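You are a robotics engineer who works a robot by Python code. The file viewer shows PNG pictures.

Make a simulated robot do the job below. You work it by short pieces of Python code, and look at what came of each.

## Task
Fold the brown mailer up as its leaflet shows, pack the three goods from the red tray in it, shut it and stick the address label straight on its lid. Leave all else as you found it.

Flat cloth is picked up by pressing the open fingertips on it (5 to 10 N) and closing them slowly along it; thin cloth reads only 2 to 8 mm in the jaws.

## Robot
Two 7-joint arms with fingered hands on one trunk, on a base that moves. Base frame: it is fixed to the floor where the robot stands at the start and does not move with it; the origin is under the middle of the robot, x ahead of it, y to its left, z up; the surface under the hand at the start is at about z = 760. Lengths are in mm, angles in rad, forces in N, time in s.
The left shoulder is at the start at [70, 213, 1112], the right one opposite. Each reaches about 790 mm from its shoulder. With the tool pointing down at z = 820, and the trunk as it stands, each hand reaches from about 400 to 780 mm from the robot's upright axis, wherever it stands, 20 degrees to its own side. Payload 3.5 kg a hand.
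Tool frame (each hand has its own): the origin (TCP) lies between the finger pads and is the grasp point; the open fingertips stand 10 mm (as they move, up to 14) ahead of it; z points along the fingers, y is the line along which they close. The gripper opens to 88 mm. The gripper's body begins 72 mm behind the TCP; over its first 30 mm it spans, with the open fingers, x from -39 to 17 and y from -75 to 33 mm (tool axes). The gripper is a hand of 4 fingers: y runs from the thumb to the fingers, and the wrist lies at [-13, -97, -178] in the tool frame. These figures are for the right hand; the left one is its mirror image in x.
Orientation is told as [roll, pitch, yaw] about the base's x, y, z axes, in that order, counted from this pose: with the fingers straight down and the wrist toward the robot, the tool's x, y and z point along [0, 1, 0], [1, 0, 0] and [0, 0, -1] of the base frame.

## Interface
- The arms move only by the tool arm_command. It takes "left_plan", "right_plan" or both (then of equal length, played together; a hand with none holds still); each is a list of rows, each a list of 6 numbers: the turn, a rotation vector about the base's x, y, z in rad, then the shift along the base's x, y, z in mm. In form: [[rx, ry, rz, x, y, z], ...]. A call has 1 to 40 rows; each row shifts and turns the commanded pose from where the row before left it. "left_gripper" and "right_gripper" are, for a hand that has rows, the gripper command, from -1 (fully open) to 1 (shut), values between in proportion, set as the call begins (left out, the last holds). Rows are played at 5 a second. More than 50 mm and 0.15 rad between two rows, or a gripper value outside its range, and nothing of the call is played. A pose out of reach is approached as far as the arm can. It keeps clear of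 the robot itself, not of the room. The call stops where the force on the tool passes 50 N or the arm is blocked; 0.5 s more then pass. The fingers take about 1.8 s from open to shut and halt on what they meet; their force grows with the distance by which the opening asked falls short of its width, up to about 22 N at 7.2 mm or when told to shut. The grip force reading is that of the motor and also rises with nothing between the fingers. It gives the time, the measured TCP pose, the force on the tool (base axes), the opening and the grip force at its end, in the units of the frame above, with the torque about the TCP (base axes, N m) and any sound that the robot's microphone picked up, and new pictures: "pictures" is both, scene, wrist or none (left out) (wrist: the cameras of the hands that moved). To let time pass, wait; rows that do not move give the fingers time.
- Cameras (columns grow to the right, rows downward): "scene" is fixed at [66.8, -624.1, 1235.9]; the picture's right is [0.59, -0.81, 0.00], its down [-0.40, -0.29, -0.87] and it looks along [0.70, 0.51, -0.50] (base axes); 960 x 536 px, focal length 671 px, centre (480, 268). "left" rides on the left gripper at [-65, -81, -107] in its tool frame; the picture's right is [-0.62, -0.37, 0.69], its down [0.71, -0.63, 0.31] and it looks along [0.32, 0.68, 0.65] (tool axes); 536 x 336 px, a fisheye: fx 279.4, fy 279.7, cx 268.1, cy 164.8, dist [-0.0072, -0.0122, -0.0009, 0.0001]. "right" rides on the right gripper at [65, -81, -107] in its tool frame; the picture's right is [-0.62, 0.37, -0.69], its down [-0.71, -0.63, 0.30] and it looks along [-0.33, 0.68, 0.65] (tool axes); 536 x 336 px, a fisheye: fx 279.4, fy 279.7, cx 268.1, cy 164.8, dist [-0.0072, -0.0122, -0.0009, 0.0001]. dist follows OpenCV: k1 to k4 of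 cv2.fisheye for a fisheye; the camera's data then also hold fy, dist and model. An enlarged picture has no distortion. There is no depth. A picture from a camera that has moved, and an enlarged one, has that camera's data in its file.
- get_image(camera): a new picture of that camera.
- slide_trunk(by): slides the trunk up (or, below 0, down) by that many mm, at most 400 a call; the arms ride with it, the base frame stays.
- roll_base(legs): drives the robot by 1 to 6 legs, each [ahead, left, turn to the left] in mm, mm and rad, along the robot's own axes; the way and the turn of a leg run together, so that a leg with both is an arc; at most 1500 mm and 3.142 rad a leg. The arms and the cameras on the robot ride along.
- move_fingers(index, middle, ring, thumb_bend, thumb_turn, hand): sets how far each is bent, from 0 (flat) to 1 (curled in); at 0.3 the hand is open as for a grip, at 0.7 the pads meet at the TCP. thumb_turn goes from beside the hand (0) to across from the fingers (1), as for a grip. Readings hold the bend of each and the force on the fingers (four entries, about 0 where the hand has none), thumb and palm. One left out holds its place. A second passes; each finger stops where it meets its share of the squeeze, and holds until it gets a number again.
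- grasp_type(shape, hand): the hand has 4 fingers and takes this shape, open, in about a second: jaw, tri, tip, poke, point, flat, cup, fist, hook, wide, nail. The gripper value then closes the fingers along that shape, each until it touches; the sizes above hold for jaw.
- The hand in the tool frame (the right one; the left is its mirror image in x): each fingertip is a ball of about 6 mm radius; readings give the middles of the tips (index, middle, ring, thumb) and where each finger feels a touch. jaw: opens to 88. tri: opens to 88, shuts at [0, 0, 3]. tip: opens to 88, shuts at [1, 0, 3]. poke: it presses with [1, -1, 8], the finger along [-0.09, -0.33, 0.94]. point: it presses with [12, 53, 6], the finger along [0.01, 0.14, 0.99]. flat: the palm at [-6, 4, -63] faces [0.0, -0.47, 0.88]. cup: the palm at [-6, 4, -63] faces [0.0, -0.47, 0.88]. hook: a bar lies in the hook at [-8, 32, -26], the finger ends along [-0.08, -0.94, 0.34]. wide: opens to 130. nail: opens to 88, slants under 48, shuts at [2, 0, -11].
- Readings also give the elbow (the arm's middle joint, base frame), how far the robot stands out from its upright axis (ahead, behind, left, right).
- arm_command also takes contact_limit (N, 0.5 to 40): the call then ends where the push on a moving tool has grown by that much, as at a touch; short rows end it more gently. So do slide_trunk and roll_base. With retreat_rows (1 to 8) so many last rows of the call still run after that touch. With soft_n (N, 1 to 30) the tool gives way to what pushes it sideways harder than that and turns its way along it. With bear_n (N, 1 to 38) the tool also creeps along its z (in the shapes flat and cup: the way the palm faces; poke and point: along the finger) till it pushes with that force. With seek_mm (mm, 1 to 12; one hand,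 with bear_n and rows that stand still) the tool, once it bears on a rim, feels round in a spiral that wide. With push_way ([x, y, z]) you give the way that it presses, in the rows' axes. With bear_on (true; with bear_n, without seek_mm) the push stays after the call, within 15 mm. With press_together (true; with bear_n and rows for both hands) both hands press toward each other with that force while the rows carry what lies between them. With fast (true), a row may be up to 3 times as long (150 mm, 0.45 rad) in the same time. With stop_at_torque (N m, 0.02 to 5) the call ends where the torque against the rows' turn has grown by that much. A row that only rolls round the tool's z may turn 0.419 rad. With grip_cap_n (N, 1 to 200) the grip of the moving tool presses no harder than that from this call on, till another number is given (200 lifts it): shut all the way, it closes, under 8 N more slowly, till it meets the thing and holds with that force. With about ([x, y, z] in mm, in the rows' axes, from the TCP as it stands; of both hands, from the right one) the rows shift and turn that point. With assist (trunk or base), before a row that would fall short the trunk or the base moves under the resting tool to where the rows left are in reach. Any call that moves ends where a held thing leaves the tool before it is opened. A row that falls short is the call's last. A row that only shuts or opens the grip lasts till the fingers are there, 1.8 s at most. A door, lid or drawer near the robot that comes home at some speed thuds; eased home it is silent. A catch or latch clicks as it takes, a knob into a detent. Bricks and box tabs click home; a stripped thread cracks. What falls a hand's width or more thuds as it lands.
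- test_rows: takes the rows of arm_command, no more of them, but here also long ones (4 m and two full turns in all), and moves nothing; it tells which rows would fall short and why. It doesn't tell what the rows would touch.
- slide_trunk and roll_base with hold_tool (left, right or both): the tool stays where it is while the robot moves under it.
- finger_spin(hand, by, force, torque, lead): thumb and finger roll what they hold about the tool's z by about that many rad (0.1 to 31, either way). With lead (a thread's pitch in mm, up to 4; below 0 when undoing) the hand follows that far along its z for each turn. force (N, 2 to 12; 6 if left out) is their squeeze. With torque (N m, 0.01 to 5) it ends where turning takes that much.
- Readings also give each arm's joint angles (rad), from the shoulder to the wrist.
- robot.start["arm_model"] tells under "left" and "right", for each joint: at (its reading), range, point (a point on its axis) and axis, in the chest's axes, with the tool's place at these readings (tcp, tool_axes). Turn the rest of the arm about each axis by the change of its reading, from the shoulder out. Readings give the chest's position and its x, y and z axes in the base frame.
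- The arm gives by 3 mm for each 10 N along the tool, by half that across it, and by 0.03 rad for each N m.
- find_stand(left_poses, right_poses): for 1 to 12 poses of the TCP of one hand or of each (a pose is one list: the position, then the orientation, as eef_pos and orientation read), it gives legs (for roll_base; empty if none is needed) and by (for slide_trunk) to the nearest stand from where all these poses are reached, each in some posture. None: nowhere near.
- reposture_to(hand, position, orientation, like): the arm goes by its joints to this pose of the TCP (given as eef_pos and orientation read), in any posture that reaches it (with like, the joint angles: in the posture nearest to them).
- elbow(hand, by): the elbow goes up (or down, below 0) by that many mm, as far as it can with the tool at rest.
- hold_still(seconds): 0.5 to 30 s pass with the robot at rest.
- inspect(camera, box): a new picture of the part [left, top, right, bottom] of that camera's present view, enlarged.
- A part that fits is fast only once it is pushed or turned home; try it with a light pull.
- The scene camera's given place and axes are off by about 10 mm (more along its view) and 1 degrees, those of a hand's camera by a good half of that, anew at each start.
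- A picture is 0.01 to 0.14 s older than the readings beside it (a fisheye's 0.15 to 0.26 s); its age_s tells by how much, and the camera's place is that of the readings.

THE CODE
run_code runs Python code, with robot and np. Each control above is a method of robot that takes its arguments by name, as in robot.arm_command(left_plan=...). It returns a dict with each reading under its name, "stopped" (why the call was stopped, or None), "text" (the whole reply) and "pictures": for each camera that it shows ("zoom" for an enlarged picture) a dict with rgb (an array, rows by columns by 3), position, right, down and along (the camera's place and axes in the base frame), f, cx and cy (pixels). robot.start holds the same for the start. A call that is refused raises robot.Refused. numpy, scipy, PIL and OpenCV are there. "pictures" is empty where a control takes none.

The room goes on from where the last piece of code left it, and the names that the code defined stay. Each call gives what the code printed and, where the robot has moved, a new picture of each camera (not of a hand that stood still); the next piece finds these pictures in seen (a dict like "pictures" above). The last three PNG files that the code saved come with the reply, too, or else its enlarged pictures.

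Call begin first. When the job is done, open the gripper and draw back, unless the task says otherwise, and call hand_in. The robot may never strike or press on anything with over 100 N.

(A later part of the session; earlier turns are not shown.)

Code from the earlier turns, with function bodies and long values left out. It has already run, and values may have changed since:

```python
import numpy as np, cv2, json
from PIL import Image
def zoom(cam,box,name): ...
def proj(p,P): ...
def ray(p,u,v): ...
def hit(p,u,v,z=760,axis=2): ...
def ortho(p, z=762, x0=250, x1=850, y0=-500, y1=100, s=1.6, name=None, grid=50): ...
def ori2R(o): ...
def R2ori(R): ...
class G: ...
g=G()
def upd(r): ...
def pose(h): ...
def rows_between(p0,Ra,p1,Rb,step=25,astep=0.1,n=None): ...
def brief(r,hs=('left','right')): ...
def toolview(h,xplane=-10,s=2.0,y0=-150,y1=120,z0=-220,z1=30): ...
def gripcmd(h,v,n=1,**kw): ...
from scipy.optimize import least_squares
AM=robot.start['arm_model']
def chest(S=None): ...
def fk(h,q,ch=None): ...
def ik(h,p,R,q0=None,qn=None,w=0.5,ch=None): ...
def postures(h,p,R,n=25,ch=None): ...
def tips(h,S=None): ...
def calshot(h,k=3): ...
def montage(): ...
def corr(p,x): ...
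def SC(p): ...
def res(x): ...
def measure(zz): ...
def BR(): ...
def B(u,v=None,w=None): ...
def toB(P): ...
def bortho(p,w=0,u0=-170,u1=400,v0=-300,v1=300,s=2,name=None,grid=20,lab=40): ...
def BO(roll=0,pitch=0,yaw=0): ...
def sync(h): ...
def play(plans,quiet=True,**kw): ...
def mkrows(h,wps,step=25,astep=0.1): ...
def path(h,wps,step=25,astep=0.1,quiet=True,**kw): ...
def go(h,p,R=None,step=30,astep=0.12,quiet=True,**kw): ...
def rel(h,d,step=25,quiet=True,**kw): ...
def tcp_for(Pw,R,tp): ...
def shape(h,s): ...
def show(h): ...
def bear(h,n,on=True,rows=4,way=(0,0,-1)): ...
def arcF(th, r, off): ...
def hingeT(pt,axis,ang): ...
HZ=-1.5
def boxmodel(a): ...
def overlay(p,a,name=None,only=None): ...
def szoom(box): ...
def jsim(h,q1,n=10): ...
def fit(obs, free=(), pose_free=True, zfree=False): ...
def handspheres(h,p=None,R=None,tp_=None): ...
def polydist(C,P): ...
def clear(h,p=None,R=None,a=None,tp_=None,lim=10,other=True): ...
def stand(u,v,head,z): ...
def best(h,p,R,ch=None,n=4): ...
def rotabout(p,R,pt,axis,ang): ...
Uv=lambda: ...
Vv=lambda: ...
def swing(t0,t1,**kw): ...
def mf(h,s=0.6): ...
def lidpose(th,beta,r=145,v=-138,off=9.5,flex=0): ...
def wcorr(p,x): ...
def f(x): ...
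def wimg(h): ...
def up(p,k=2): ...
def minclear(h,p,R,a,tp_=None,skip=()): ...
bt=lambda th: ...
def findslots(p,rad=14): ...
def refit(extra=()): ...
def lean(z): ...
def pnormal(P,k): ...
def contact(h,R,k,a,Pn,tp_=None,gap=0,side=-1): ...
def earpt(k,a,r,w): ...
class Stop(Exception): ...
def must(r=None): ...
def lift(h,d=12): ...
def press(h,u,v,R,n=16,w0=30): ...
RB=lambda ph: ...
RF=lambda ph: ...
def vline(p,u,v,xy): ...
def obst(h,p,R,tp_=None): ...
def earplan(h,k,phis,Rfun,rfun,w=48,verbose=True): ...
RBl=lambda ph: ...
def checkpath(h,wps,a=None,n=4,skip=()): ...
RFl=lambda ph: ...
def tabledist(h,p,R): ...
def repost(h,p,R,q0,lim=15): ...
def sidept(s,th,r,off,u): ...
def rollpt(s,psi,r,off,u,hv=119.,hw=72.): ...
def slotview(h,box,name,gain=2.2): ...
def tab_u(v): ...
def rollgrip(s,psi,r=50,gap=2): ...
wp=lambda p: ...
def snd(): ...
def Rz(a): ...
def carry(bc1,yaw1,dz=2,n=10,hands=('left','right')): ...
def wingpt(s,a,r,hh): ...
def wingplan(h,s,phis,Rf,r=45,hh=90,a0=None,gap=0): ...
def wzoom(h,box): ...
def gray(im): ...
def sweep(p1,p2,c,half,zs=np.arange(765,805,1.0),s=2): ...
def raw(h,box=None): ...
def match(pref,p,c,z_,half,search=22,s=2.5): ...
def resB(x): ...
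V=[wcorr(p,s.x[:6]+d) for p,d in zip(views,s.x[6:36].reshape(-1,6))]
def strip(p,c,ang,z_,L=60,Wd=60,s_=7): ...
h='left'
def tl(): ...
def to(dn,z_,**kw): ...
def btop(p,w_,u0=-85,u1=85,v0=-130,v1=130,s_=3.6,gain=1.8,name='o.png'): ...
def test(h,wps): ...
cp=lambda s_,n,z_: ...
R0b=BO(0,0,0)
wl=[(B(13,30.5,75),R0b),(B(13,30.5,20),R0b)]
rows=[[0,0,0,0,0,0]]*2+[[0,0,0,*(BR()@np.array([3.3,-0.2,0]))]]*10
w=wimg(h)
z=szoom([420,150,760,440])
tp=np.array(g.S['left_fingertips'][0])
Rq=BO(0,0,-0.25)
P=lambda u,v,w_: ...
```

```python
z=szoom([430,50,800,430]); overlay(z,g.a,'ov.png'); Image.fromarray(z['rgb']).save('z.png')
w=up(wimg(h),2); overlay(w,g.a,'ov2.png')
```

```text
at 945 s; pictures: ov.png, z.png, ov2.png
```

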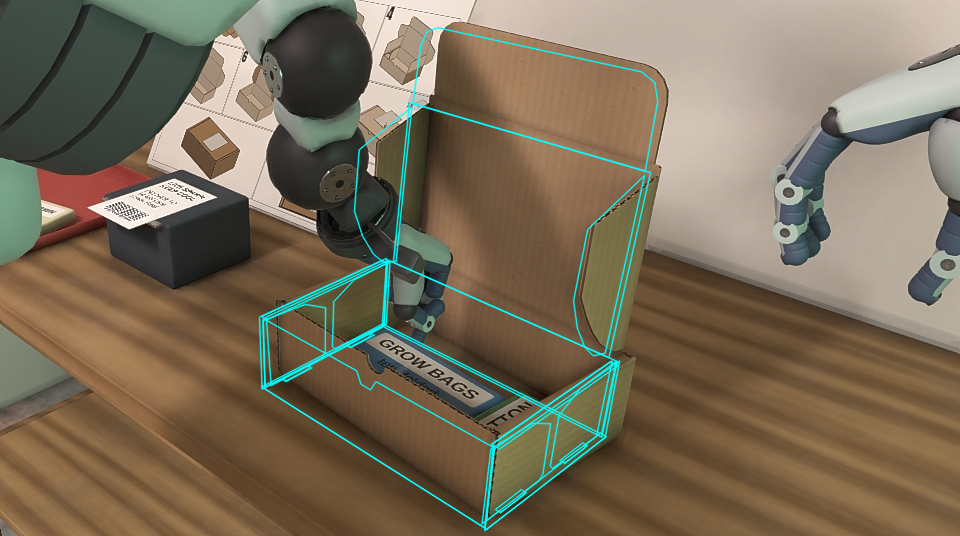

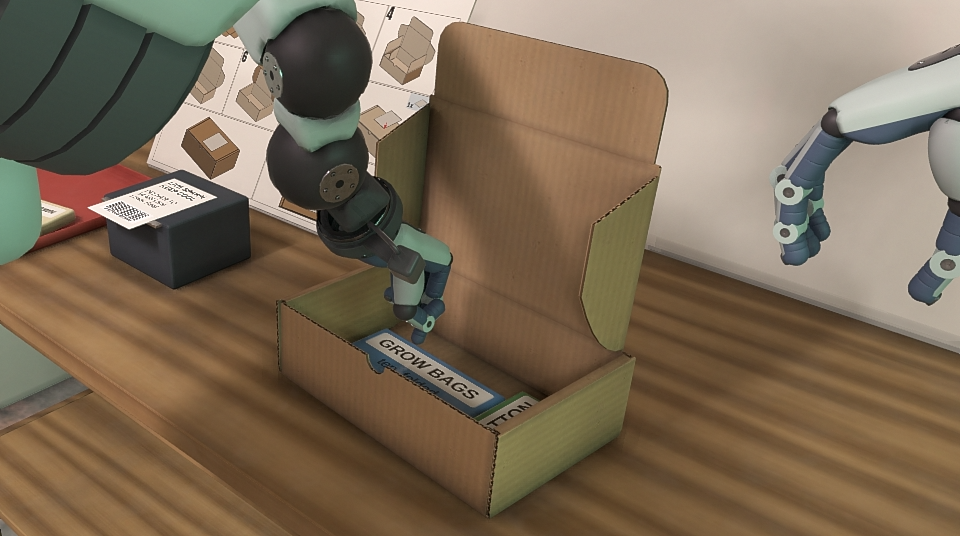

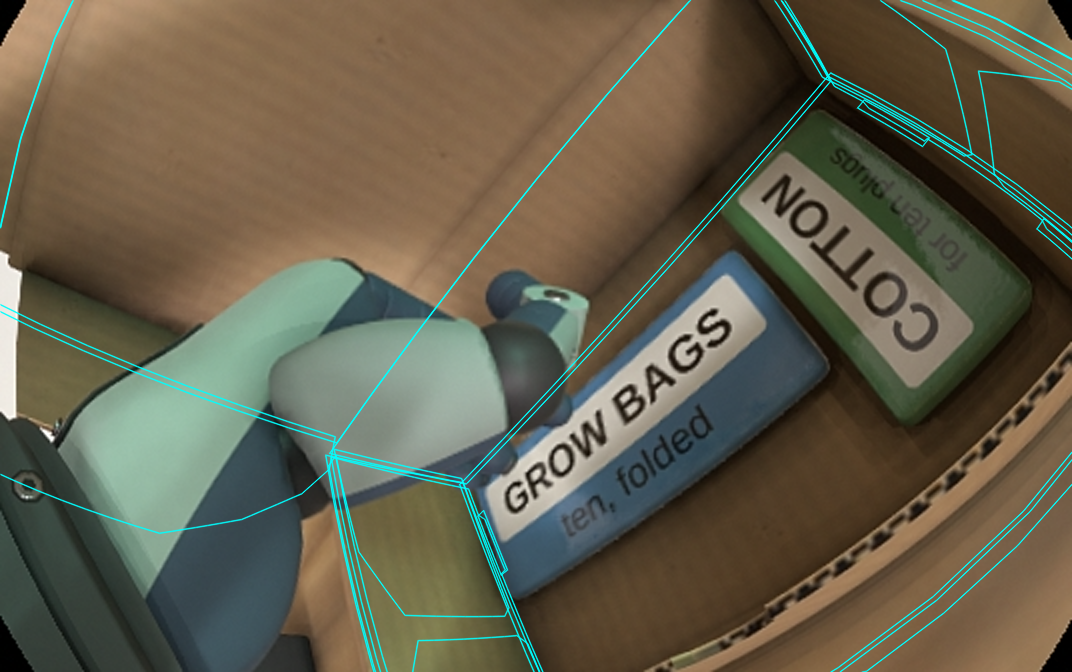

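```python
fit([(z,'F',6,(283,302)),(z,'F',1,(495,432)),(z,'Or',3,(499,434)),(z,'Or',2,(631,357)),(z,'L',1,(659,169)),(z,'L',2,(433,97)),(z,'base',0,(490,512))],free=('L',))
overlay(z,g.a,'ov.png'); overlay(w,g.a,'ov2.png'); btop(w,11,gain=1.3); show(h)
```

```text
bc [ 677.7 -336.8  763. ] yaw -16.04 {'L': np.float64(-1.2)} res [ 0.9 -0.1  1.1  0.5 -1.8 -0.3  0.4 -1.6  1.5  0.2 -1.3 -0.6 -0.8  1. ]
l tcp [-16.0, 22.3, 59.0] tips [[-12.5, 20.7, 54.6], [-19.4, 29.6, 96.5], [-22.0, 42.5, 99.8], [-13.1, 12.8, 92.3]] F [0.5, 0.3, -0.4] ff [0.1, 0.0, 0.1, 0.1, 0.0, 0.0] w 0.0 q [1.76, -0.18, 0.82, 1.69, 0.98, 0.51, 0.36]
at 945 s; pictures: ov.png, ov2.png, o.png
```

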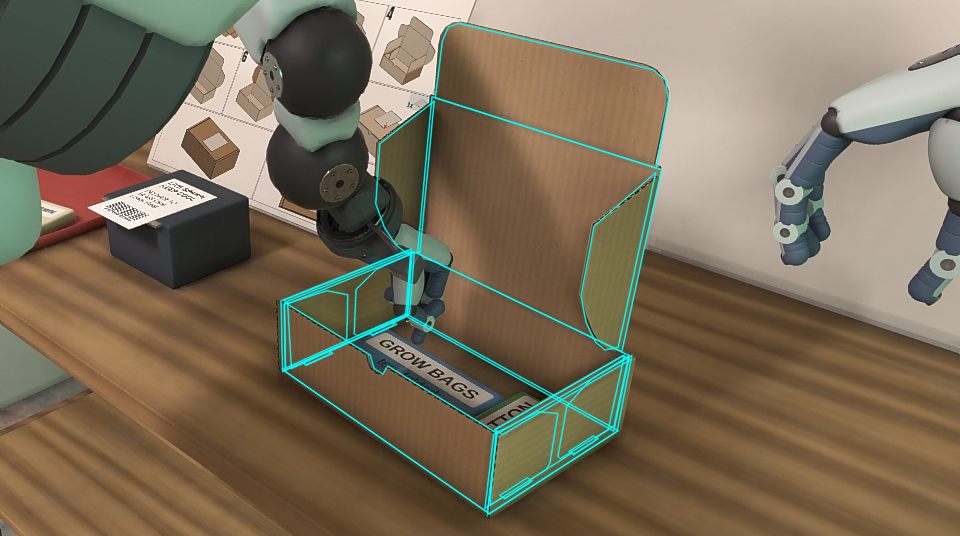

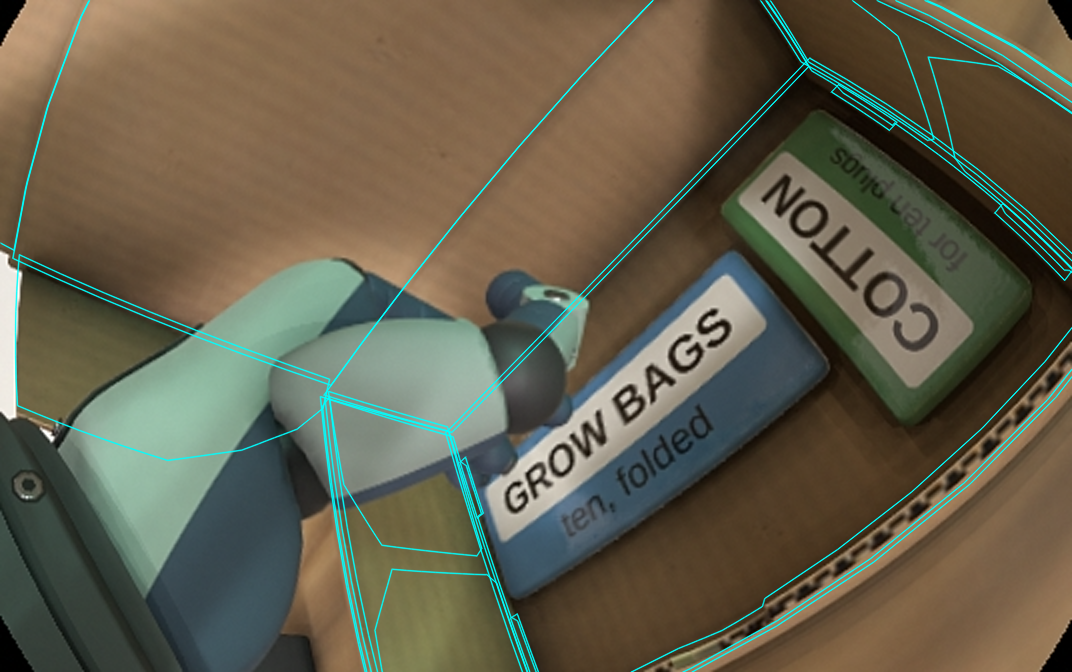

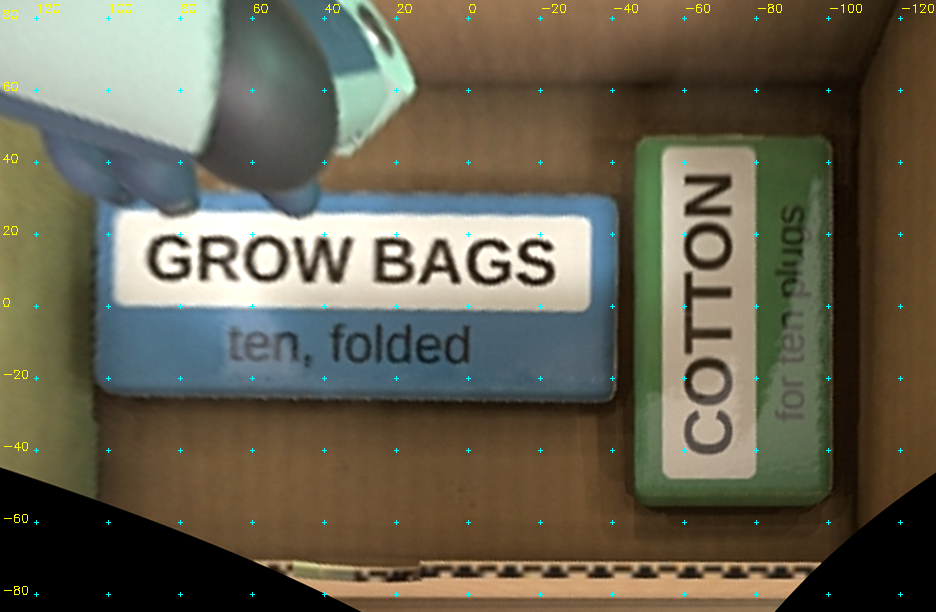

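```python
g.bc=g.bc-2.5*Uv(); g.a['L']=-2.5
Rq=BO(0,0,-0.3)
P=lambda u,v,w_: tcp_for(B(u,v,w_),Rq,tp)
clear(h,P(-33,31,7.5),Rq,lim=15,other=False)
go(h,P(-32,31,25),Rq,step=10,contact_limit=3); must(); show(h)
go(h,P(-32,31,8),Rq,step=3,contact_limit=2); show(h)
go(h,P(9,30,8),Rq,step=4,contact_limit=2.5); show(h)
sync(h); rel(h,(-6,0,5)); rel(h,(-10,0,45),step=12); mf(h,0.5)
w=wimg(h); btop(w,11,gain=1.3)
```

```text
base:f0 9,tip0 1 | F:thumb 3 | table tip0 4
l tcp [-33.7, 33.8, 29.2] tips [[-35.3, 31.8, 27.4], [-33.7, 41.5, 68.8], [-33.1, 54.8, 75.0], [-38.0, 29.7, 62.6]] F [1.9, -0.7, 0.7] ff [0.1, 0.0, 0.1, 0.1, 1.1, 0.0] w 0.0 q [1.78, -0.09, 0.64, 1.82, 0.53, 0.65, -0.12]
l tcp [-35.0, 33.6, 12.8] tips [[-36.6, 31.6, 11.0], [-34.8, 41.4, 52.4], [-34.2, 54.7, 58.6], [-39.2, 29.6, 46.2]] F [-0.2, -0.1, 0.5] ff [0.0, 0.0, 0.1, 0.1, 0.1, 0.0] w 0.0 q [1.73, -0.11, 0.61, 1.78, 0.5, 0.66, -0.14]
l tcp [5.5, 34.2, 13.2] tips [[3.9, 32.2, 11.4], [5.8, 42.0, 52.8], [6.4, 55.3, 59.0], [1.3, 30.2, 46.6]] F [-0.1, 0.5, -0.1] ff [0.1, 0.0, 0.0, 0.0, 0.1, 0.0] w 0.0 q [1.72, -0.1, 0.58, 1.63, 0.43, 0.54, -0.23]
at 953 s; pictures: scene, left, o.png
```

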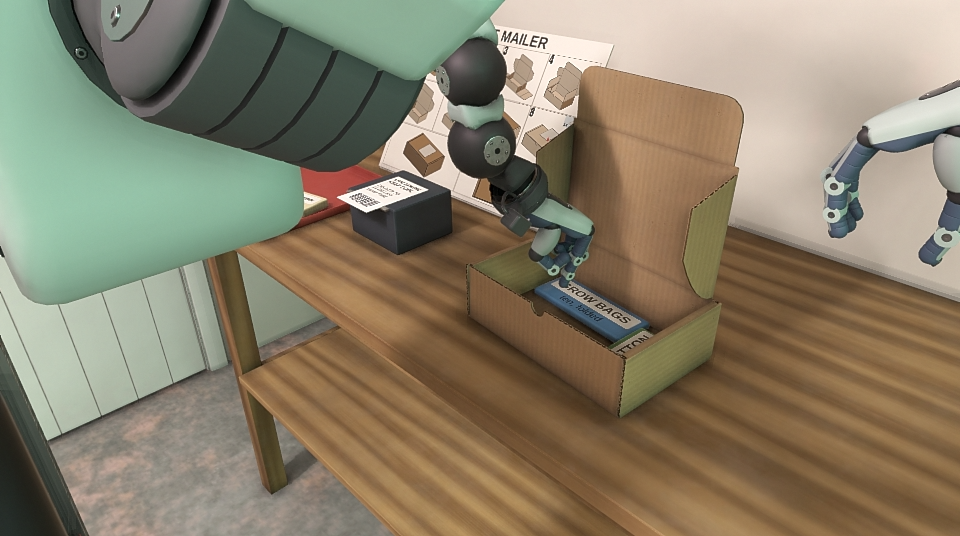

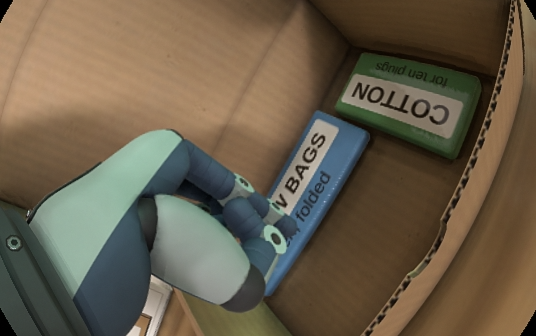

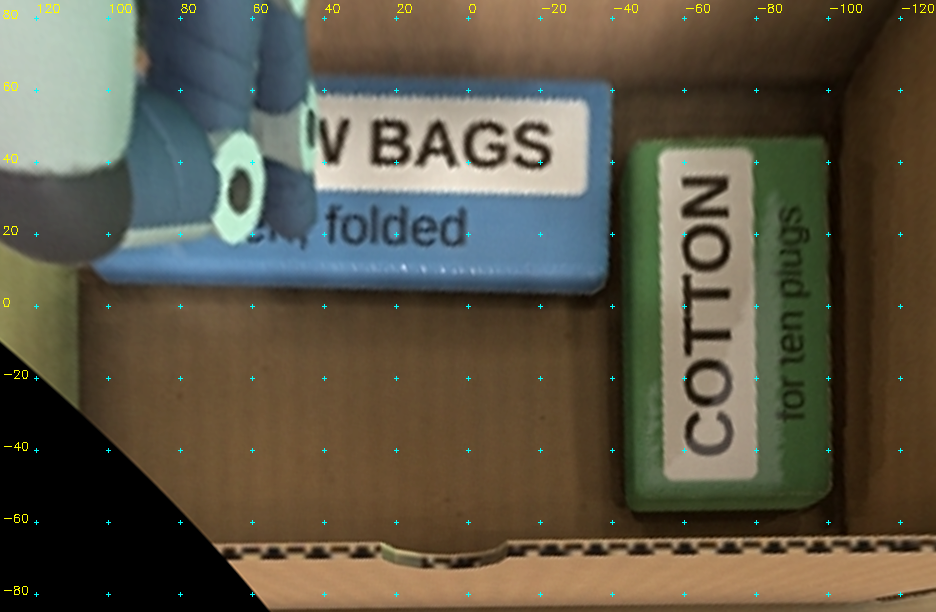

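```python
LM=np.array([[-77.5,122,72],[-77.5,0,64],[-77.5,-120,72],[-77.5,-121,0],[77.5,-122,72],[77.5,-123,0],[-77.5,122,0]],float)
g.ref=(z,g.bc.copy(),g.byaw)
def track(z2,half=16,search=45,verbose=True,use=None):
    zr,bc0,y0=g.ref; A=gray(zr['rgb']); Bm=gray(z2['rgb']); obs=[]
    for k,L in enumerate(LM):
        if use is not None and k not in use: continue
        Pw=bc0+Rz(y0)@L; uv=proj(zr,Pw); c=np.round(uv).astype(int)
        pr=np.round(proj(z2,B(L))).astype(int)
        T=A[c[1]-half:c[1]+half+1,c[0]-half:c[0]+half+1]
        x0=max(pr[0]-half-search,0); y0_=max(pr[1]-half-search,0)
        S_=Bm[y0_:pr[1]+half+search+1,x0:pr[0]+half+search+1]
        if T.shape!=(2*half+1,)*2 or min(S_.shape)<2*half+2: continue
        r=cv2.matchTemplate(S_,T,cv2.TM_CCOEFF_NORMED); i,j=np.unravel_index(r.argmax(),r.shape)
        if r.max()>0.7: obs.append((L,np.array([x0+j+half,y0_+i+half])+uv-c,r.max(),k))
    def f(x): return np.concatenate([(proj(z2,np.array([x[0],x[1],763])+Rz(x[2])@L)-uv) for L,uv,_,_ in obs])
    s=least_squares(f,[g.bc[0],g.bc[1],g.byaw],loss='soft_l1',x_scale=[1,1,.01])
    old=g.bc.copy(); g.bc=np.array([s.x[0],s.x[1],763.]); dy=s.x[2]-g.byaw; g.byaw=s.x[2]
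    print('box',g.bc.round(1),'yaw %.2f'%np.degrees(g.byaw),'moved',((g.bc-old)@BR()).round(1),'%.2f'%np.degrees(dy),[(k,round(float(c),2)) for _,_,c,k in obs],s.fun.round(1) if verbose else '')
ZB=[430,50,800,430]
z=szoom(ZB); track(z); overlay(z,g.a,'ov.png'); btop(w,11,gain=1.3); show(h)
```

```text
box [ 671.5 -333.3  763. ] yaw -15.32 moved [-4.4  1.7  0. ] 0.73 [(0, 0.8), (2, 0.89), (3, 0.95), (4, 0.92), (5, 0.98), (6, 0.94)] [ 0.  -0.1  0.4  0.2 -0.4  0.2 -0.2 -0.2  0.  -0.2  0.3  0. ]
l tcp [-4.9, 32.9, 61.8] tips [[-6.6, 30.9, 60.0], [-4.6, 40.8, 101.4], [-3.9, 54.1, 107.5], [-9.2, 29.0, 95.2]] F [0.2, 0.5, 0.7] ff [0.0, 0.0, 0.0, 0.1, 0.1, 0.1] w 0.0 q [1.86, -0.06, 0.67, 1.81, 0.53, 0.55, -0.15]
at 953 s; pictures: ov.png, o.png
```

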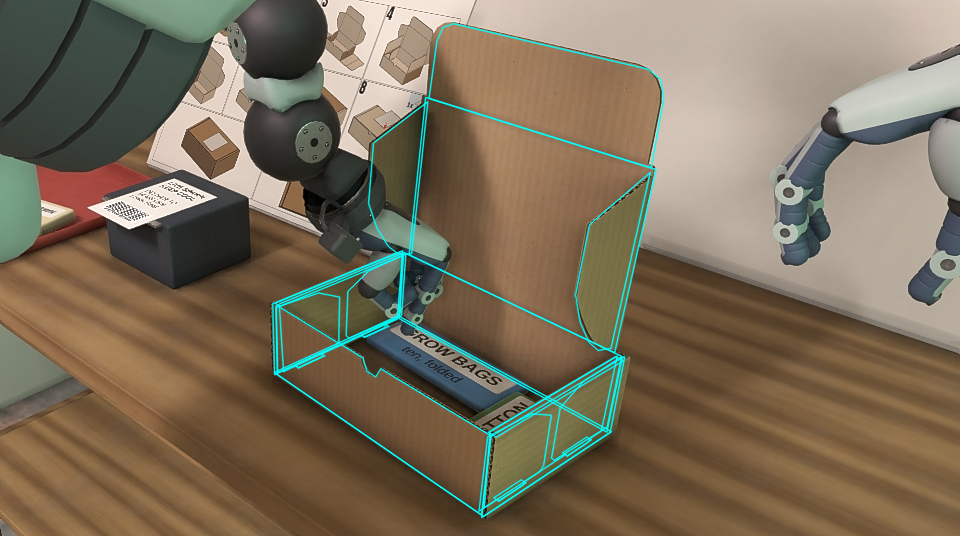

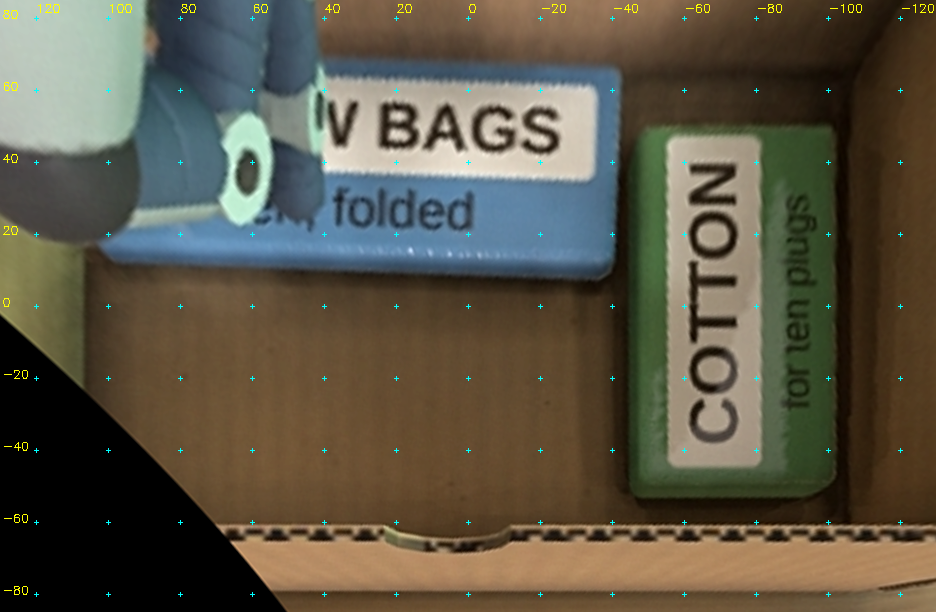

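```python
Ro=ori2R([0,0,0.025])
wl=[(B(-20,28,108),BO(0,0,-.2)),(B(-62,40,110),BO(0,0,-.2)),(B(-66,150,120),BO(0,0,-.25)),(B(-55,260,140),BO(0,0,-.25)),(np.array([750,60,915.]),ori2R([0,0,-.3])),(np.array([735,270,870.]),Ro)]
m=checkpath(h,wl)
if m>10 and g.reach:
    path(h,wl,step=28); must(); shape(h,'jaw'); gripcmd(h,-0.55,n=3); sync(h); mf(h,0.5); show(h)
    pH=wimg(h)
    o=[ortho(p,780,670,800,170,340,3.5,grid=20) for p in (V[1],pH)]
    Image.fromarray(np.hstack(o)).save('o.png')
```

```text
[(33.6, 'F:tip0@1'), (65.0, 'dispTop:tip0@5'), (225.0, 'hand@0')]
every row is in reach
l tcp [-96.1, 596.9, 106.2] tips [[-55.4, 604.1, 103.0], [-60.3, 617.7, 103.3], [-64.0, 630.7, 106.1], [-134.8, 584.6, 102.6]] F [-0.0, -0.3, 1.1] ff [0.0, 0.0, 0.0, 0.0, 0.0, 0.1] w 68.9 q [2.68, 1.05, -0.66, 1.75, -0.17, 0.09, -0.92]
at 963 s; pictures: scene, left, o.png
```

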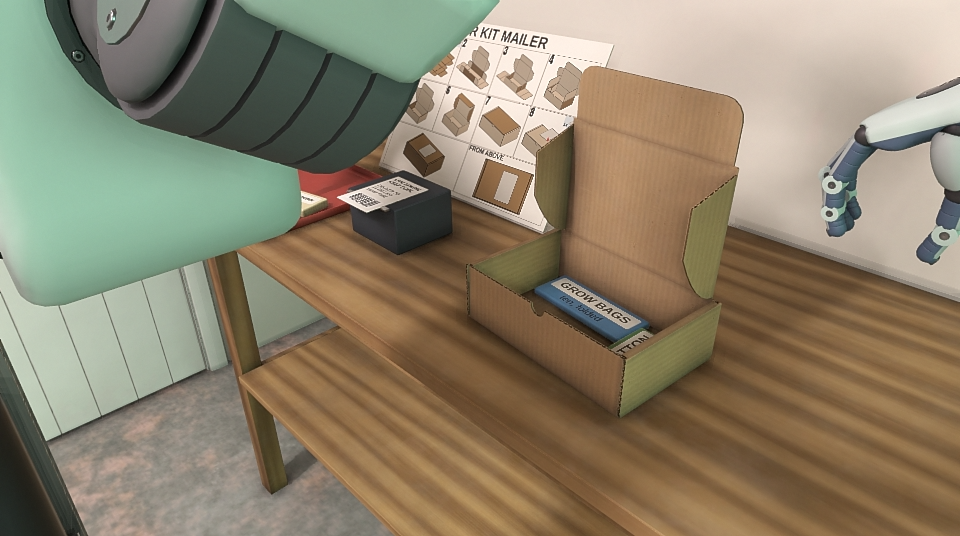

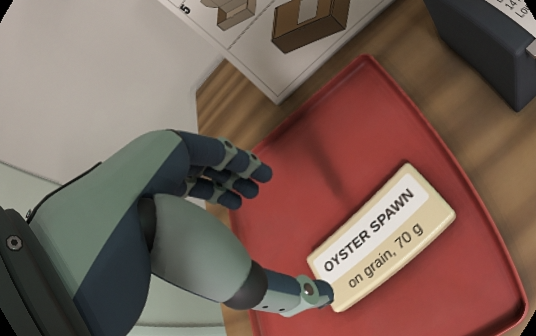

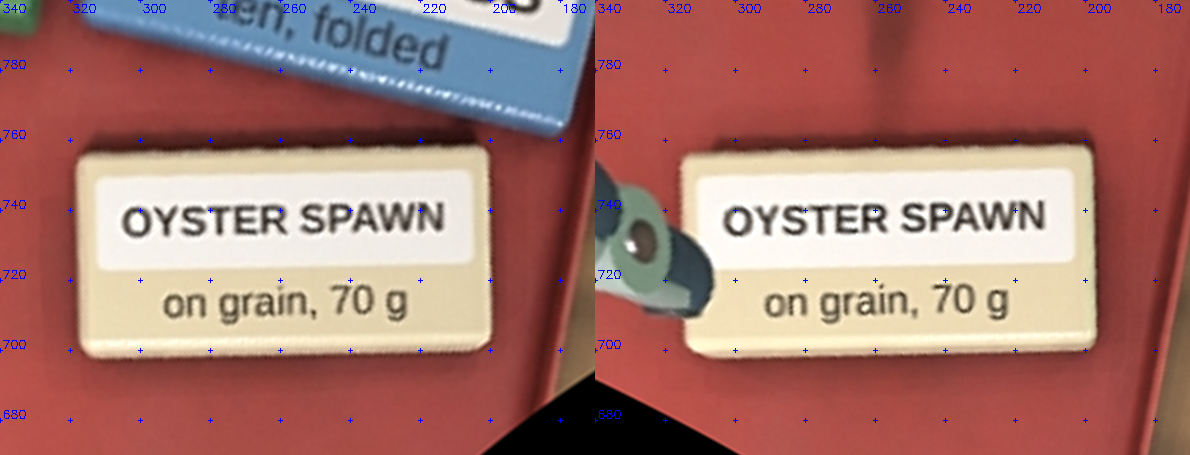

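```python
cc=(729.5,257); Rg=ori2R([0,0,0.022]); e_=Rg[:,0]; n_=Rg[:,1]
cp=lambda s_,n,z_: np.array([*cc,z_])+s_*e_+n*n_
wl=[(cp(-1,0,820),Rg),(cp(-1,0,795),Rg)]
checkpath(h,wl+[(cp(-1,0,775),Rg)])
path(h,wl[:1],step=15); must(); path(h,wl[1:],step=7); must(); go(h,cp(-1,0,792)); tl()
go(h,cp(-1,0,775.3),step=3,contact_limit=2); tl(); sync(h)
gripcmd(h,1,n=5,grip_cap_n=10); tl(); print(g.S['left_gripper_width'])
go(h,g.cmd[h][0]+[0,0,12],step=4); tl(); must(); print(mf(h,1))
pG=wimg(h); Image.fromarray(up(pG,2)['rgb']).save('pG.png')
```

```text
[(99.0, '@0'), (95.0, 'label:cam@2'), (740.0, 'hand@0')]
every row is in reach
tips s,n,z [[-4.9, 40.3, 787.8], [9.5, 39.6, 788.3], [23.0, 39.7, 791.1], [-0.9, -41.3, 788.1]] F [-0.1 -0.2  0.5] [0.0, 0.1, 0.0, 0.1, 0.1, 0.1] None
tips s,n,z [[-5.0, 41.4, 772.0], [9.4, 40.7, 772.4], [22.9, 41.0, 775.3], [-0.3, -40.2, 772.5]] F [ 1.3  0.2 -0.2] [0.0, 0.0, 0.0, 0.0, 0.1, 0.0] None
tips s,n,z [[-5.7, 32.3, 772.7], [8.9, 31.4, 772.0], [22.0, 31.0, 775.4], [0.0, -34.1, 772.5]] F [ 0.5 -0.2 -0.1] [4.8, 3.1, 1.3, 0.0, 9.4, 0.0] None
54.5
tips s,n,z [[-5.8, 31.3, 784.0], [8.8, 30.4, 783.2], [21.9, 30.0, 786.6], [-0.1, -34.6, 783.9]] F [ 0.6 -0.4 -1.6] [4.9, 3.2, 1.4, 0.0, 9.4, 0.1] None
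[ 0.    0.02 -0.82]
at 972 s; pictures: scene, left, pG.png
```

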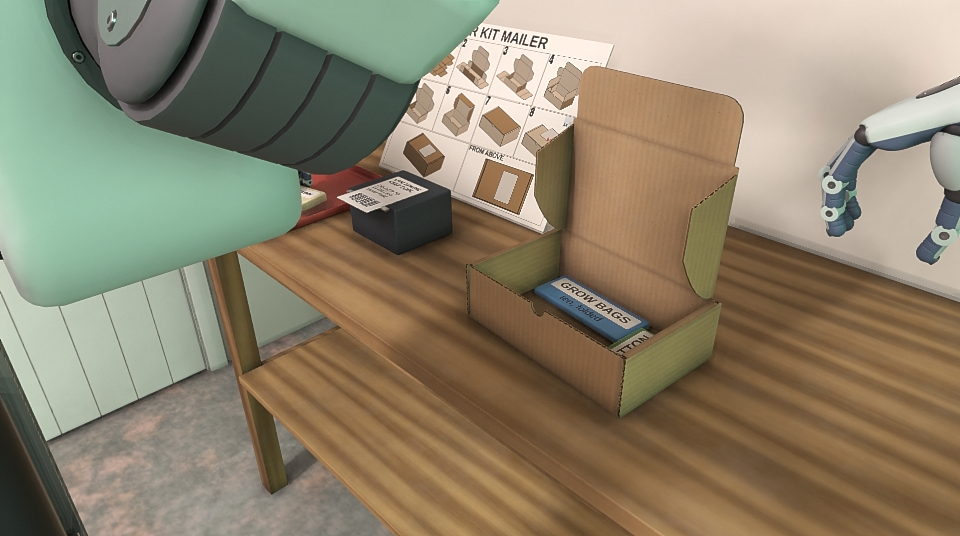

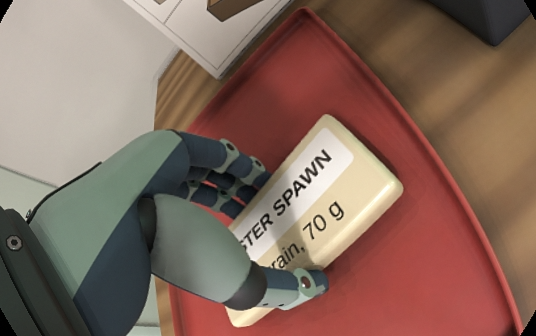

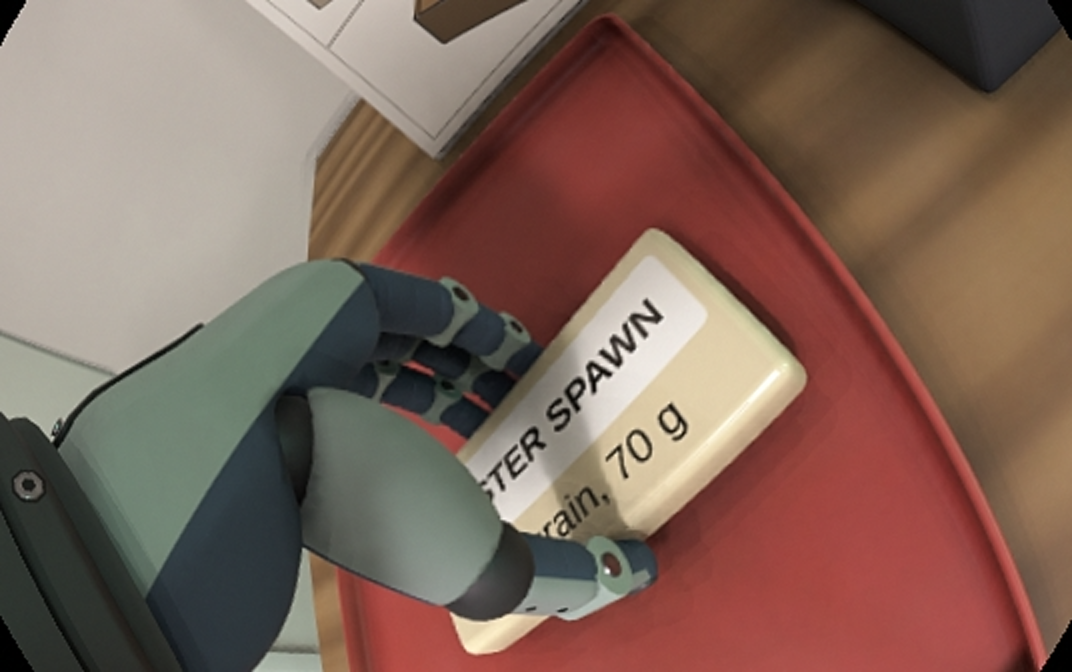

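```python
R0b=BO(0,0,0)
carryin=[(np.array([735,255,895.]),Rg),(np.array([750,60,915.]),ori2R([0,0,-.3])),(B(-50,260,140),BO(0,0,-.25)),(B(-60,150,120),BO(0,0,-.2)),(B(-57,28,105),R0b),(B(-25,27,95),R0b)]
m=checkpath(h,carryin)
if m>10 and g.reach:
    path(h,carryin,step=24); must(); mf(h,0.5); show(h)
    w=wimg(h); btop(w,toB(pose(h)[0])[2]+4.5,gain=1.0)
    clear(h,B(-25,27,11),R0b,lim=15,other=False)
    z=szoom(ZB); track(z)
```

```text
[(18.7, 'F:tip3@5'), (66.0, 'dispTop:tip1@2'), (209.0, 'hand@5')]
every row is in reach
l tcp [-24.3, 27.5, 95.4] tips [[7.4, 22.0, 92.9], [7.6, 36.6, 91.8], [6.0, 49.7, 95.4], [-57.6, 26.6, 93.0]] F [-1.3, -0.9, -1.4] ff [5.1, 2.6, 1.3, 0.1, 9.1, 0.0] w 54.0 q [1.92, -0.18, 0.81, 1.86, 0.94, 0.48, 0.41]
base:f0 12,tip0 2,f1 11,tip1 1,f2 14,tip2 4,tip3 2 | F:thumb 10,tip3 11 | table tip1 4
box [ 671.5 -333.3  763. ] yaw -15.32 moved [0. 0. 0.] 0.00 [(0, 0.8), (2, 0.9), (3, 0.95), (4, 0.92), (5, 0.98), (6, 0.95)] [ 0.  -0.1  0.4  0.2 -0.4  0.2 -0.2 -0.2  0.  -0.2  0.3  0. ]
at 980 s; pictures: scene, left, o.png
```

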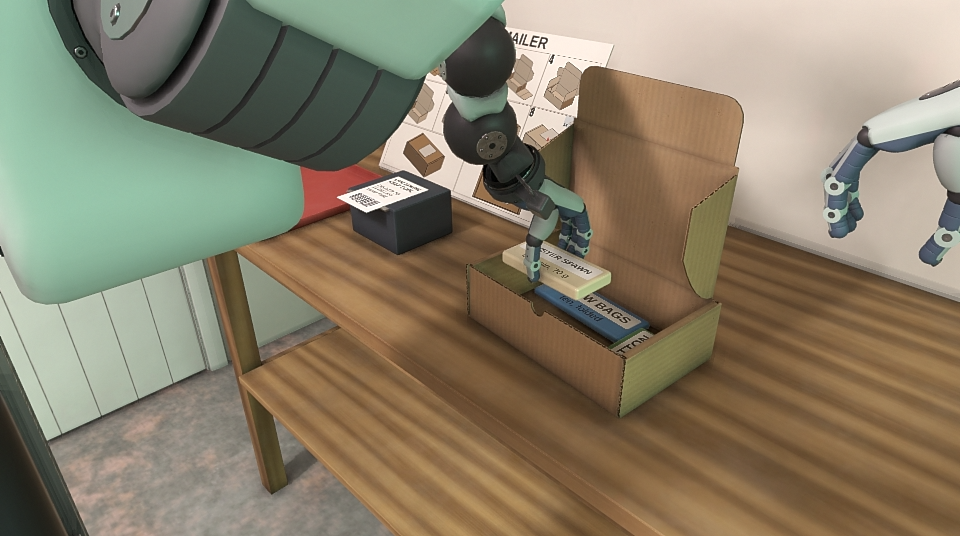

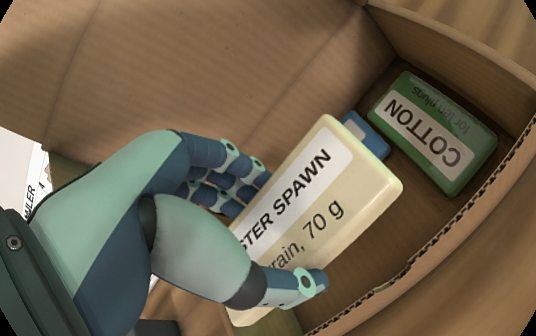

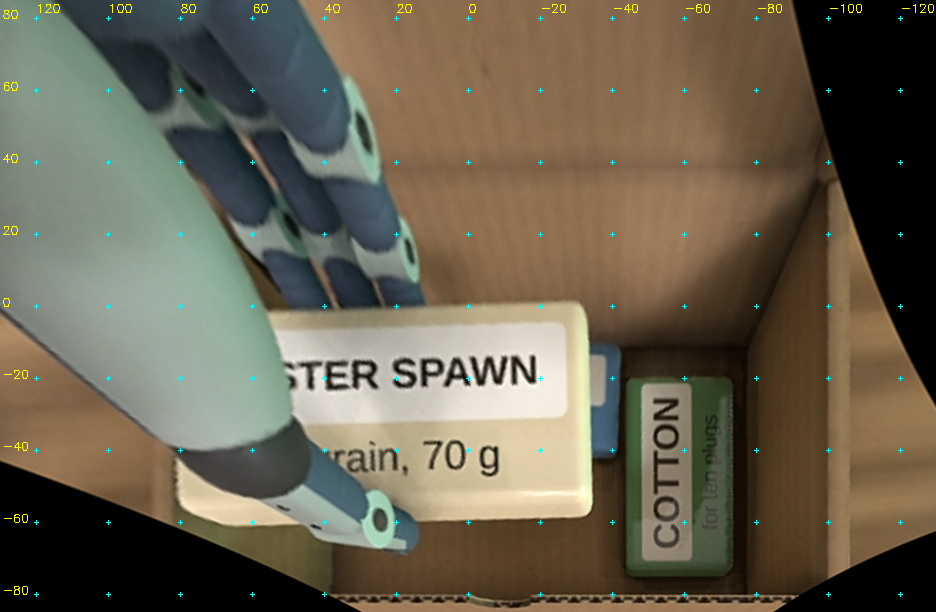

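```python
R1=BO(0,0,-0.015)
wl=[(B(-25,27,70),R1),(B(-25,27,20),R1)]
path(h,wl,step=8,contact_limit=3); show(h); must()
go(h,B(-25.5,27,10.5),step=2,contact_limit=2); show(h); print(g.S['stopped'])
sync(h); gripcmd(h,-0.43,n=4); show(h); print(snd())
sync(h); rel(h,(0,0,20),step=6); rel(h,(8,0,30),step=10); rel(h,(0,0,35),step=15); mf(h,0.5); show(h)
z=szoom(ZB); track(z)
w=wimg(h); btop(w,14,gain=1.2)
```

```text
l tcp [-25.7, 26.2, 19.6] tips [[5.4, 21.8, 15.1], [5.6, 34.6, 16.0], [4.9, 48.0, 19.6], [-60.8, 26.7, 16.8]] F [-0.5, 0.2, -1.2] ff [5.1, 2.8, 1.3, 0.1, 9.0, 0.0] w 54.4 q [1.67, -0.2, 0.73, 1.68, 0.88, 0.61, 0.29]
l tcp [-25.9, 26.2, 11.2] tips [[5.3, 21.0, 8.2], [5.2, 35.6, 8.2], [4.7, 48.1, 11.2], [-60.8, 25.1, 7.8]] F [0.2, 0.3, 0.3] ff [5.5, 3.4, 1.2, 0.0, 9.3, 0.0] w 53.2 q [1.65, -0.2, 0.71, 1.66, 0.86, 0.62, 0.28]
None
l tcp [-26.1, 25.9, 10.7] tips [[9.7, 20.9, 7.8], [9.7, 35.5, 7.6], [10.4, 49.6, 10.1], [-65.0, 25.5, 8.4]] F [-1.6, 1.4, 0.7] ff [0.0, 1.6, 0.0, 0.1, 0.3, 0.1] w 61.9 q [1.65, -0.2, 0.71, 1.66, 0.86, 0.62, 0.28]
[]
l tcp [-17.4, 26.6, 94.7] tips [[19.8, 21.5, 91.3], [20.8, 36.5, 91.8], [20.8, 48.8, 93.7], [-55.6, 27.3, 92.4]] F [0.8, -0.2, -0.3] ff [0.0, 0.0, 0.0, 0.0, 0.1, 0.0] w 63.5 q [1.88, -0.14, 0.84, 1.83, 0.96, 0.5, 0.34]
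box [ 673.1 -333.3  763. ] yaw -15.42 moved [1.5 0.4 0. ] -0.10 [(0, 0.89), (2, 0.93), (3, 0.95), (4, 0.93), (5, 0.99), (6, 0.96)] [ 0.2  0.   0.   0.   0.2  0.  -0.5  0.1 -0.3  0.   0.4  0.1]
at 991 s; pictures: scene, left, o.png
```

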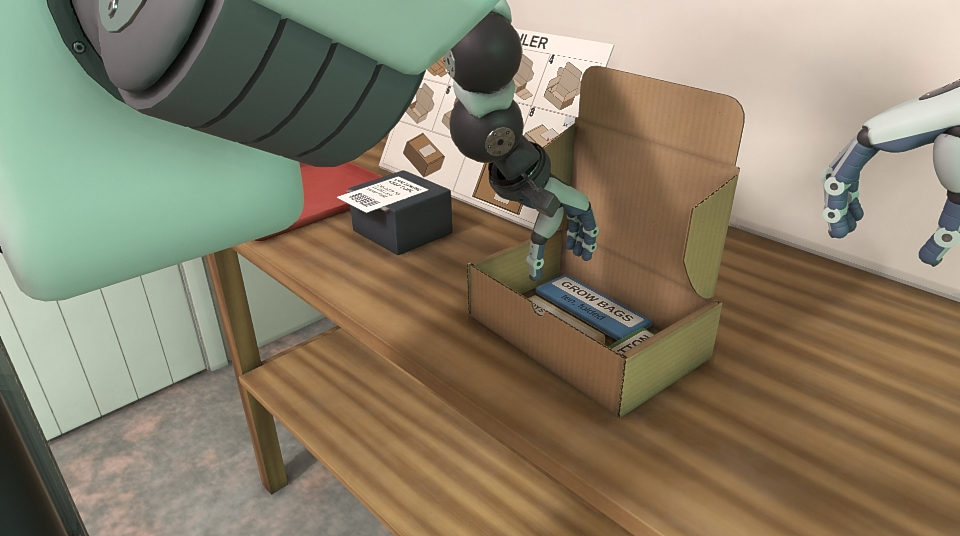

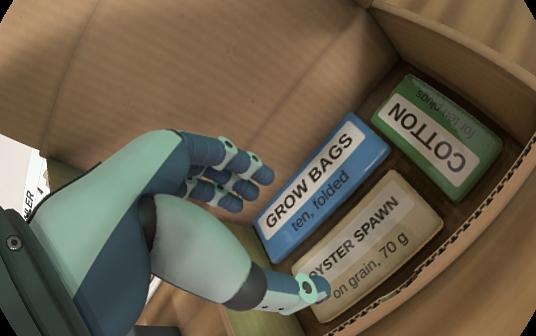

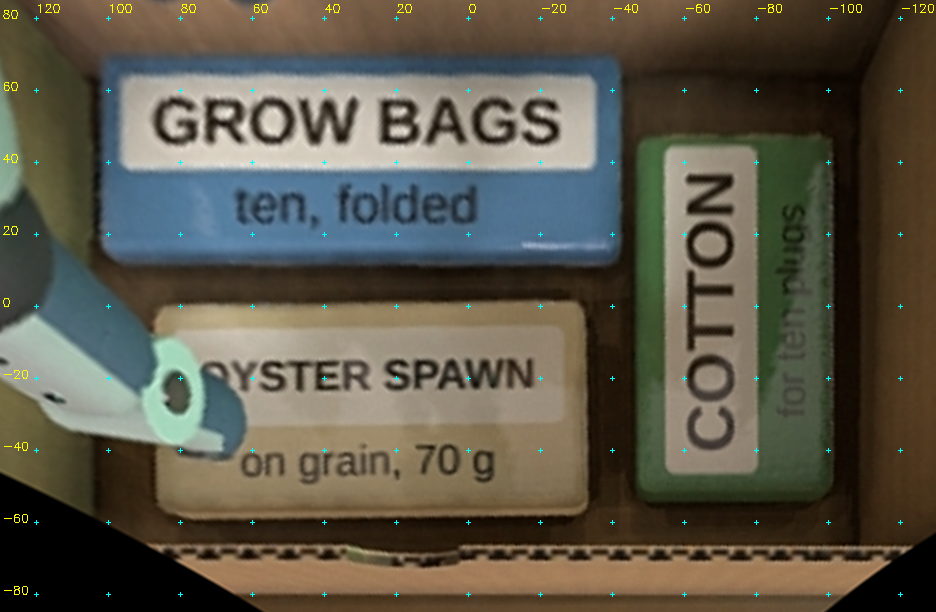

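```python
print(HZ)
def tuckframe(aL,aT):
    a=dict(g.a); a['L']=aL; a['T']=aT; M=boxmodel(a); T=M['T']; Lp=M['L']
    c=(T[0]+T[7])/2; d=(T[3]+T[4])/2-c; d/=np.linalg.norm(d); nout=np.array([d[2],0,-d[0]])
    return a,c,d,nout
def tuckpinch(h,aL,aT,r=48,lead=0,v=0):
    a,c,d,nout=tuckframe(aL,aT)
    ang=np.arctan2(-d[0],d[2])+np.radians(lead)
    zt=np.array([np.sin(ang),0,-np.cos(ang)]); yt=np.array([np.cos(ang),0,np.sin(ang)])
    R=BR()@np.stack([np.cross(yt,zt),yt,zt],1)
    return tcp_for(B(c+d*r+nout*1.5+[0,v,0]),R,[0,0,3]),R,a
for hh in ('left','right'):
    for aT in (0,30,60,80,95):
        p,R,a=tuckpinch(hh,2,aT); m,q=best(hh,p,R); print(hh,aT,toB(p).round(),round(m,2),q.round(2),minclear(hh,p,R,a,tp_=[[5,8,3],[-9,8,3],[-23,8,0],[0,-8,3]] if hh=='right' else [[-5,8,3],[9,8,3],[23,8,0],[0,-8,3]],skip=('T',)))
```

```text
-1.5
left 0 [ 77.  -0. 271.] 0.28 [ 2.03 -0.03  1.22  1.42  1.18  0.14 -0.13] (np.float64(41.9), 'L:tip3')
left 30 [ 52.  -0. 264.] 0.07 [ 2.25 -0.33  0.87  1.87  1.19  0.62  0.66] (np.float64(41.2), 'L:tip3')
left 60 [ 33.  -0. 245.] 0.07 [ 1.64  0.02  0.94  1.92  0.23  1.94 -0.72] (np.float64(40.8), 'L:tip3')
left 80 [ 27.   0. 228.] -3.94 [ 1.71 -0.24  0.55  1.74  0.    1.99 -0.58] (np.float64(40.7), 'L:tip3')
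left 95 [ 27.  -0. 215.] -7.37 [ 1.58 -0.37  0.36  1.44  0.    1.99 -0.5 ] (np.float64(29.2), 'F:wrist')
right 0 [ 77.  -0. 271.] 0.48 [ 2.2   0.15  0.97  1.69  0.99  0.09 -0.04] (np.float64(41.9), 'L:tip3')
right 30 [ 52.  -0. 264.] 0.38 [ 1.13  0.53  1.72  2.13 -0.32  1.63 -2.01] (np.float64(41.2), 'L:tip3')
right 60 [ 33.  -0. 245.] 0.04 [ 1.78  0.14  0.71  2.1   0.09  1.97 -0.64] (np.float64(40.8), 'L:tip3')
right 80 [ 27.   0. 228.] -5.25 [ 1.82 -0.09  0.43  1.95  0.    1.99 -0.45] (np.float64(40.7), 'L:tip3')
right 95 [ 27.  -0. 215.] 0.02 [ 0.34  0.14  1.87  1.35 -1.45 -0.44 -2.76] (np.float64(29.2), 'F:wrist')
at 991 s; pictures: none, as the robot has not moved
```

```python
cp0,C0=chest(); print(cp0)
def seqmargin(h,poses,ch,q0):
    lo,hi=np.array(AM[h]['range']).T; q=np.array(q0,float); mm=9; qs=[]
    for p,R in poses:
        q,e=ik(h,p,R,q,w=0.3,ch=ch); mm=min(mm,np.min(np.minimum(q-lo,hi-q))-e*0.1); qs.append(q)
    return mm,qs
for hh in ('left','right'):
    poses=[tuckpinch(hh,2,aT)[:2] for aT in (0,15,30,45,60,75,85,95)]
    for dz in (0,-100,-200,-280):
        for back in (0,-120):
            ch=(cp0+[0,0,dz]+back*C0[:,0],C0)
            m,qs=seqmargin(hh,poses,ch,[2.1,0.2,0.9,1.6,0.9,0.1,0])
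            print(hh,dz,back,round(m,2),qs[0].round(1),qs[-1].round(1))
```

```text
[ 222.2 -178.9 1194.7]
left 0 0 -7.37 [ 2.2 -0.1  1.   1.5  1.   0.  -0. ] [ 1.6 -0.4  0.4  1.4  0.   2.  -0.5]
left 0 -120 -0.09 [ 1.9 -0.4  0.6  0.6  0.8 -0.4 -0.3] [ 1.3 -0.4  0.3  0.8  0.1  1.9 -0.3]
left -100 0 -11.85 [ 2.4 -0.1  1.1  1.4  1.1 -0.2 -0.1] [ 2.  -0.2  0.6  1.8  0.   2.  -0.6]
left -100 -120 -0.53 [ 2.1 -0.4  0.5  0.6  0.6 -0.7 -0.2] [ 1.6 -0.3  0.7  1.1  0.9  2.   0.2]
left -200 0 -11.98 [ 2.5 -0.2  1.   1.1  1.1 -0.6 -0.3] [ 2.5 -0.4  0.7  2.   1.4  1.2  1. ]
left -200 -120 -20.76 [ 2.  -0.4 -0.1  0.1 -0.3 -1.2  0.6] [ 1.1 -0.4 -2.4  0.1  1.4 -0.9  1.4]
left -280 0 -9.13 [ 2.7 -0.3  0.6  0.8  0.8 -1.  -0.2] [ 2.7 -0.4  0.8  2.   1.4  1.   1. ]
left -280 -120 -18.34 [ 2.2 -0.4 -0.   0.2 -0.1 -1.2  0.4] [ 1.2 -0.4 -2.3  0.1  1.3 -0.8  1.4]
right 0 0 -11.48 [ 2.2  0.1  0.9  1.7  1.   0.1 -0. ] [ 1.7 -0.2  0.3  1.7  0.   2.  -0.4]
right 0 -120 -0.36 [ 2.  -0.1  0.8  1.   0.8 -0.2 -0.3] [ 1.4 -0.2  0.2  1.1  0.   2.  -0.3]
right -100 0 -15.5 [ 2.4  0.2  1.   1.6  1.1 -0.2 -0.1] [ 2.3 -0.4  0.5  2.   1.4  1.2  1.2]
right -100 -120 -3.6 [ 2.2 -0.1  0.7  0.8  0.8 -0.5 -0.3] [ 1.8 -0.2  0.3  1.5  0.   2.  -0.4]
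right -200 0 -12.34 [ 2.5  0.1  1.   1.3  1.2 -0.4 -0.3] [ 2.6 -0.4  0.6  2.2  1.4  1.   1.2]
right -200 -120 -4.32 [ 2.3 -0.3  0.3  0.6  0.5 -1.  -0.1] [ 1.9  0.   0.7  1.6  0.7  2.  -0.1]
right -280 0 -9.15 [ 2.6 -0.1  1.   0.9  1.3 -0.7 -0.6] [ 2.8 -0.4  0.6  2.2  1.4  1.   1.2]
right -280 -120 -21.42 [ 2.2 -0.3 -0.   0.2  0.  -1.3  0.3] [ 1.2 -0.4 -1.9  0.1  1.4 -0.5  1.2]
at 991 s; pictures: none, as the robot has not moved
```

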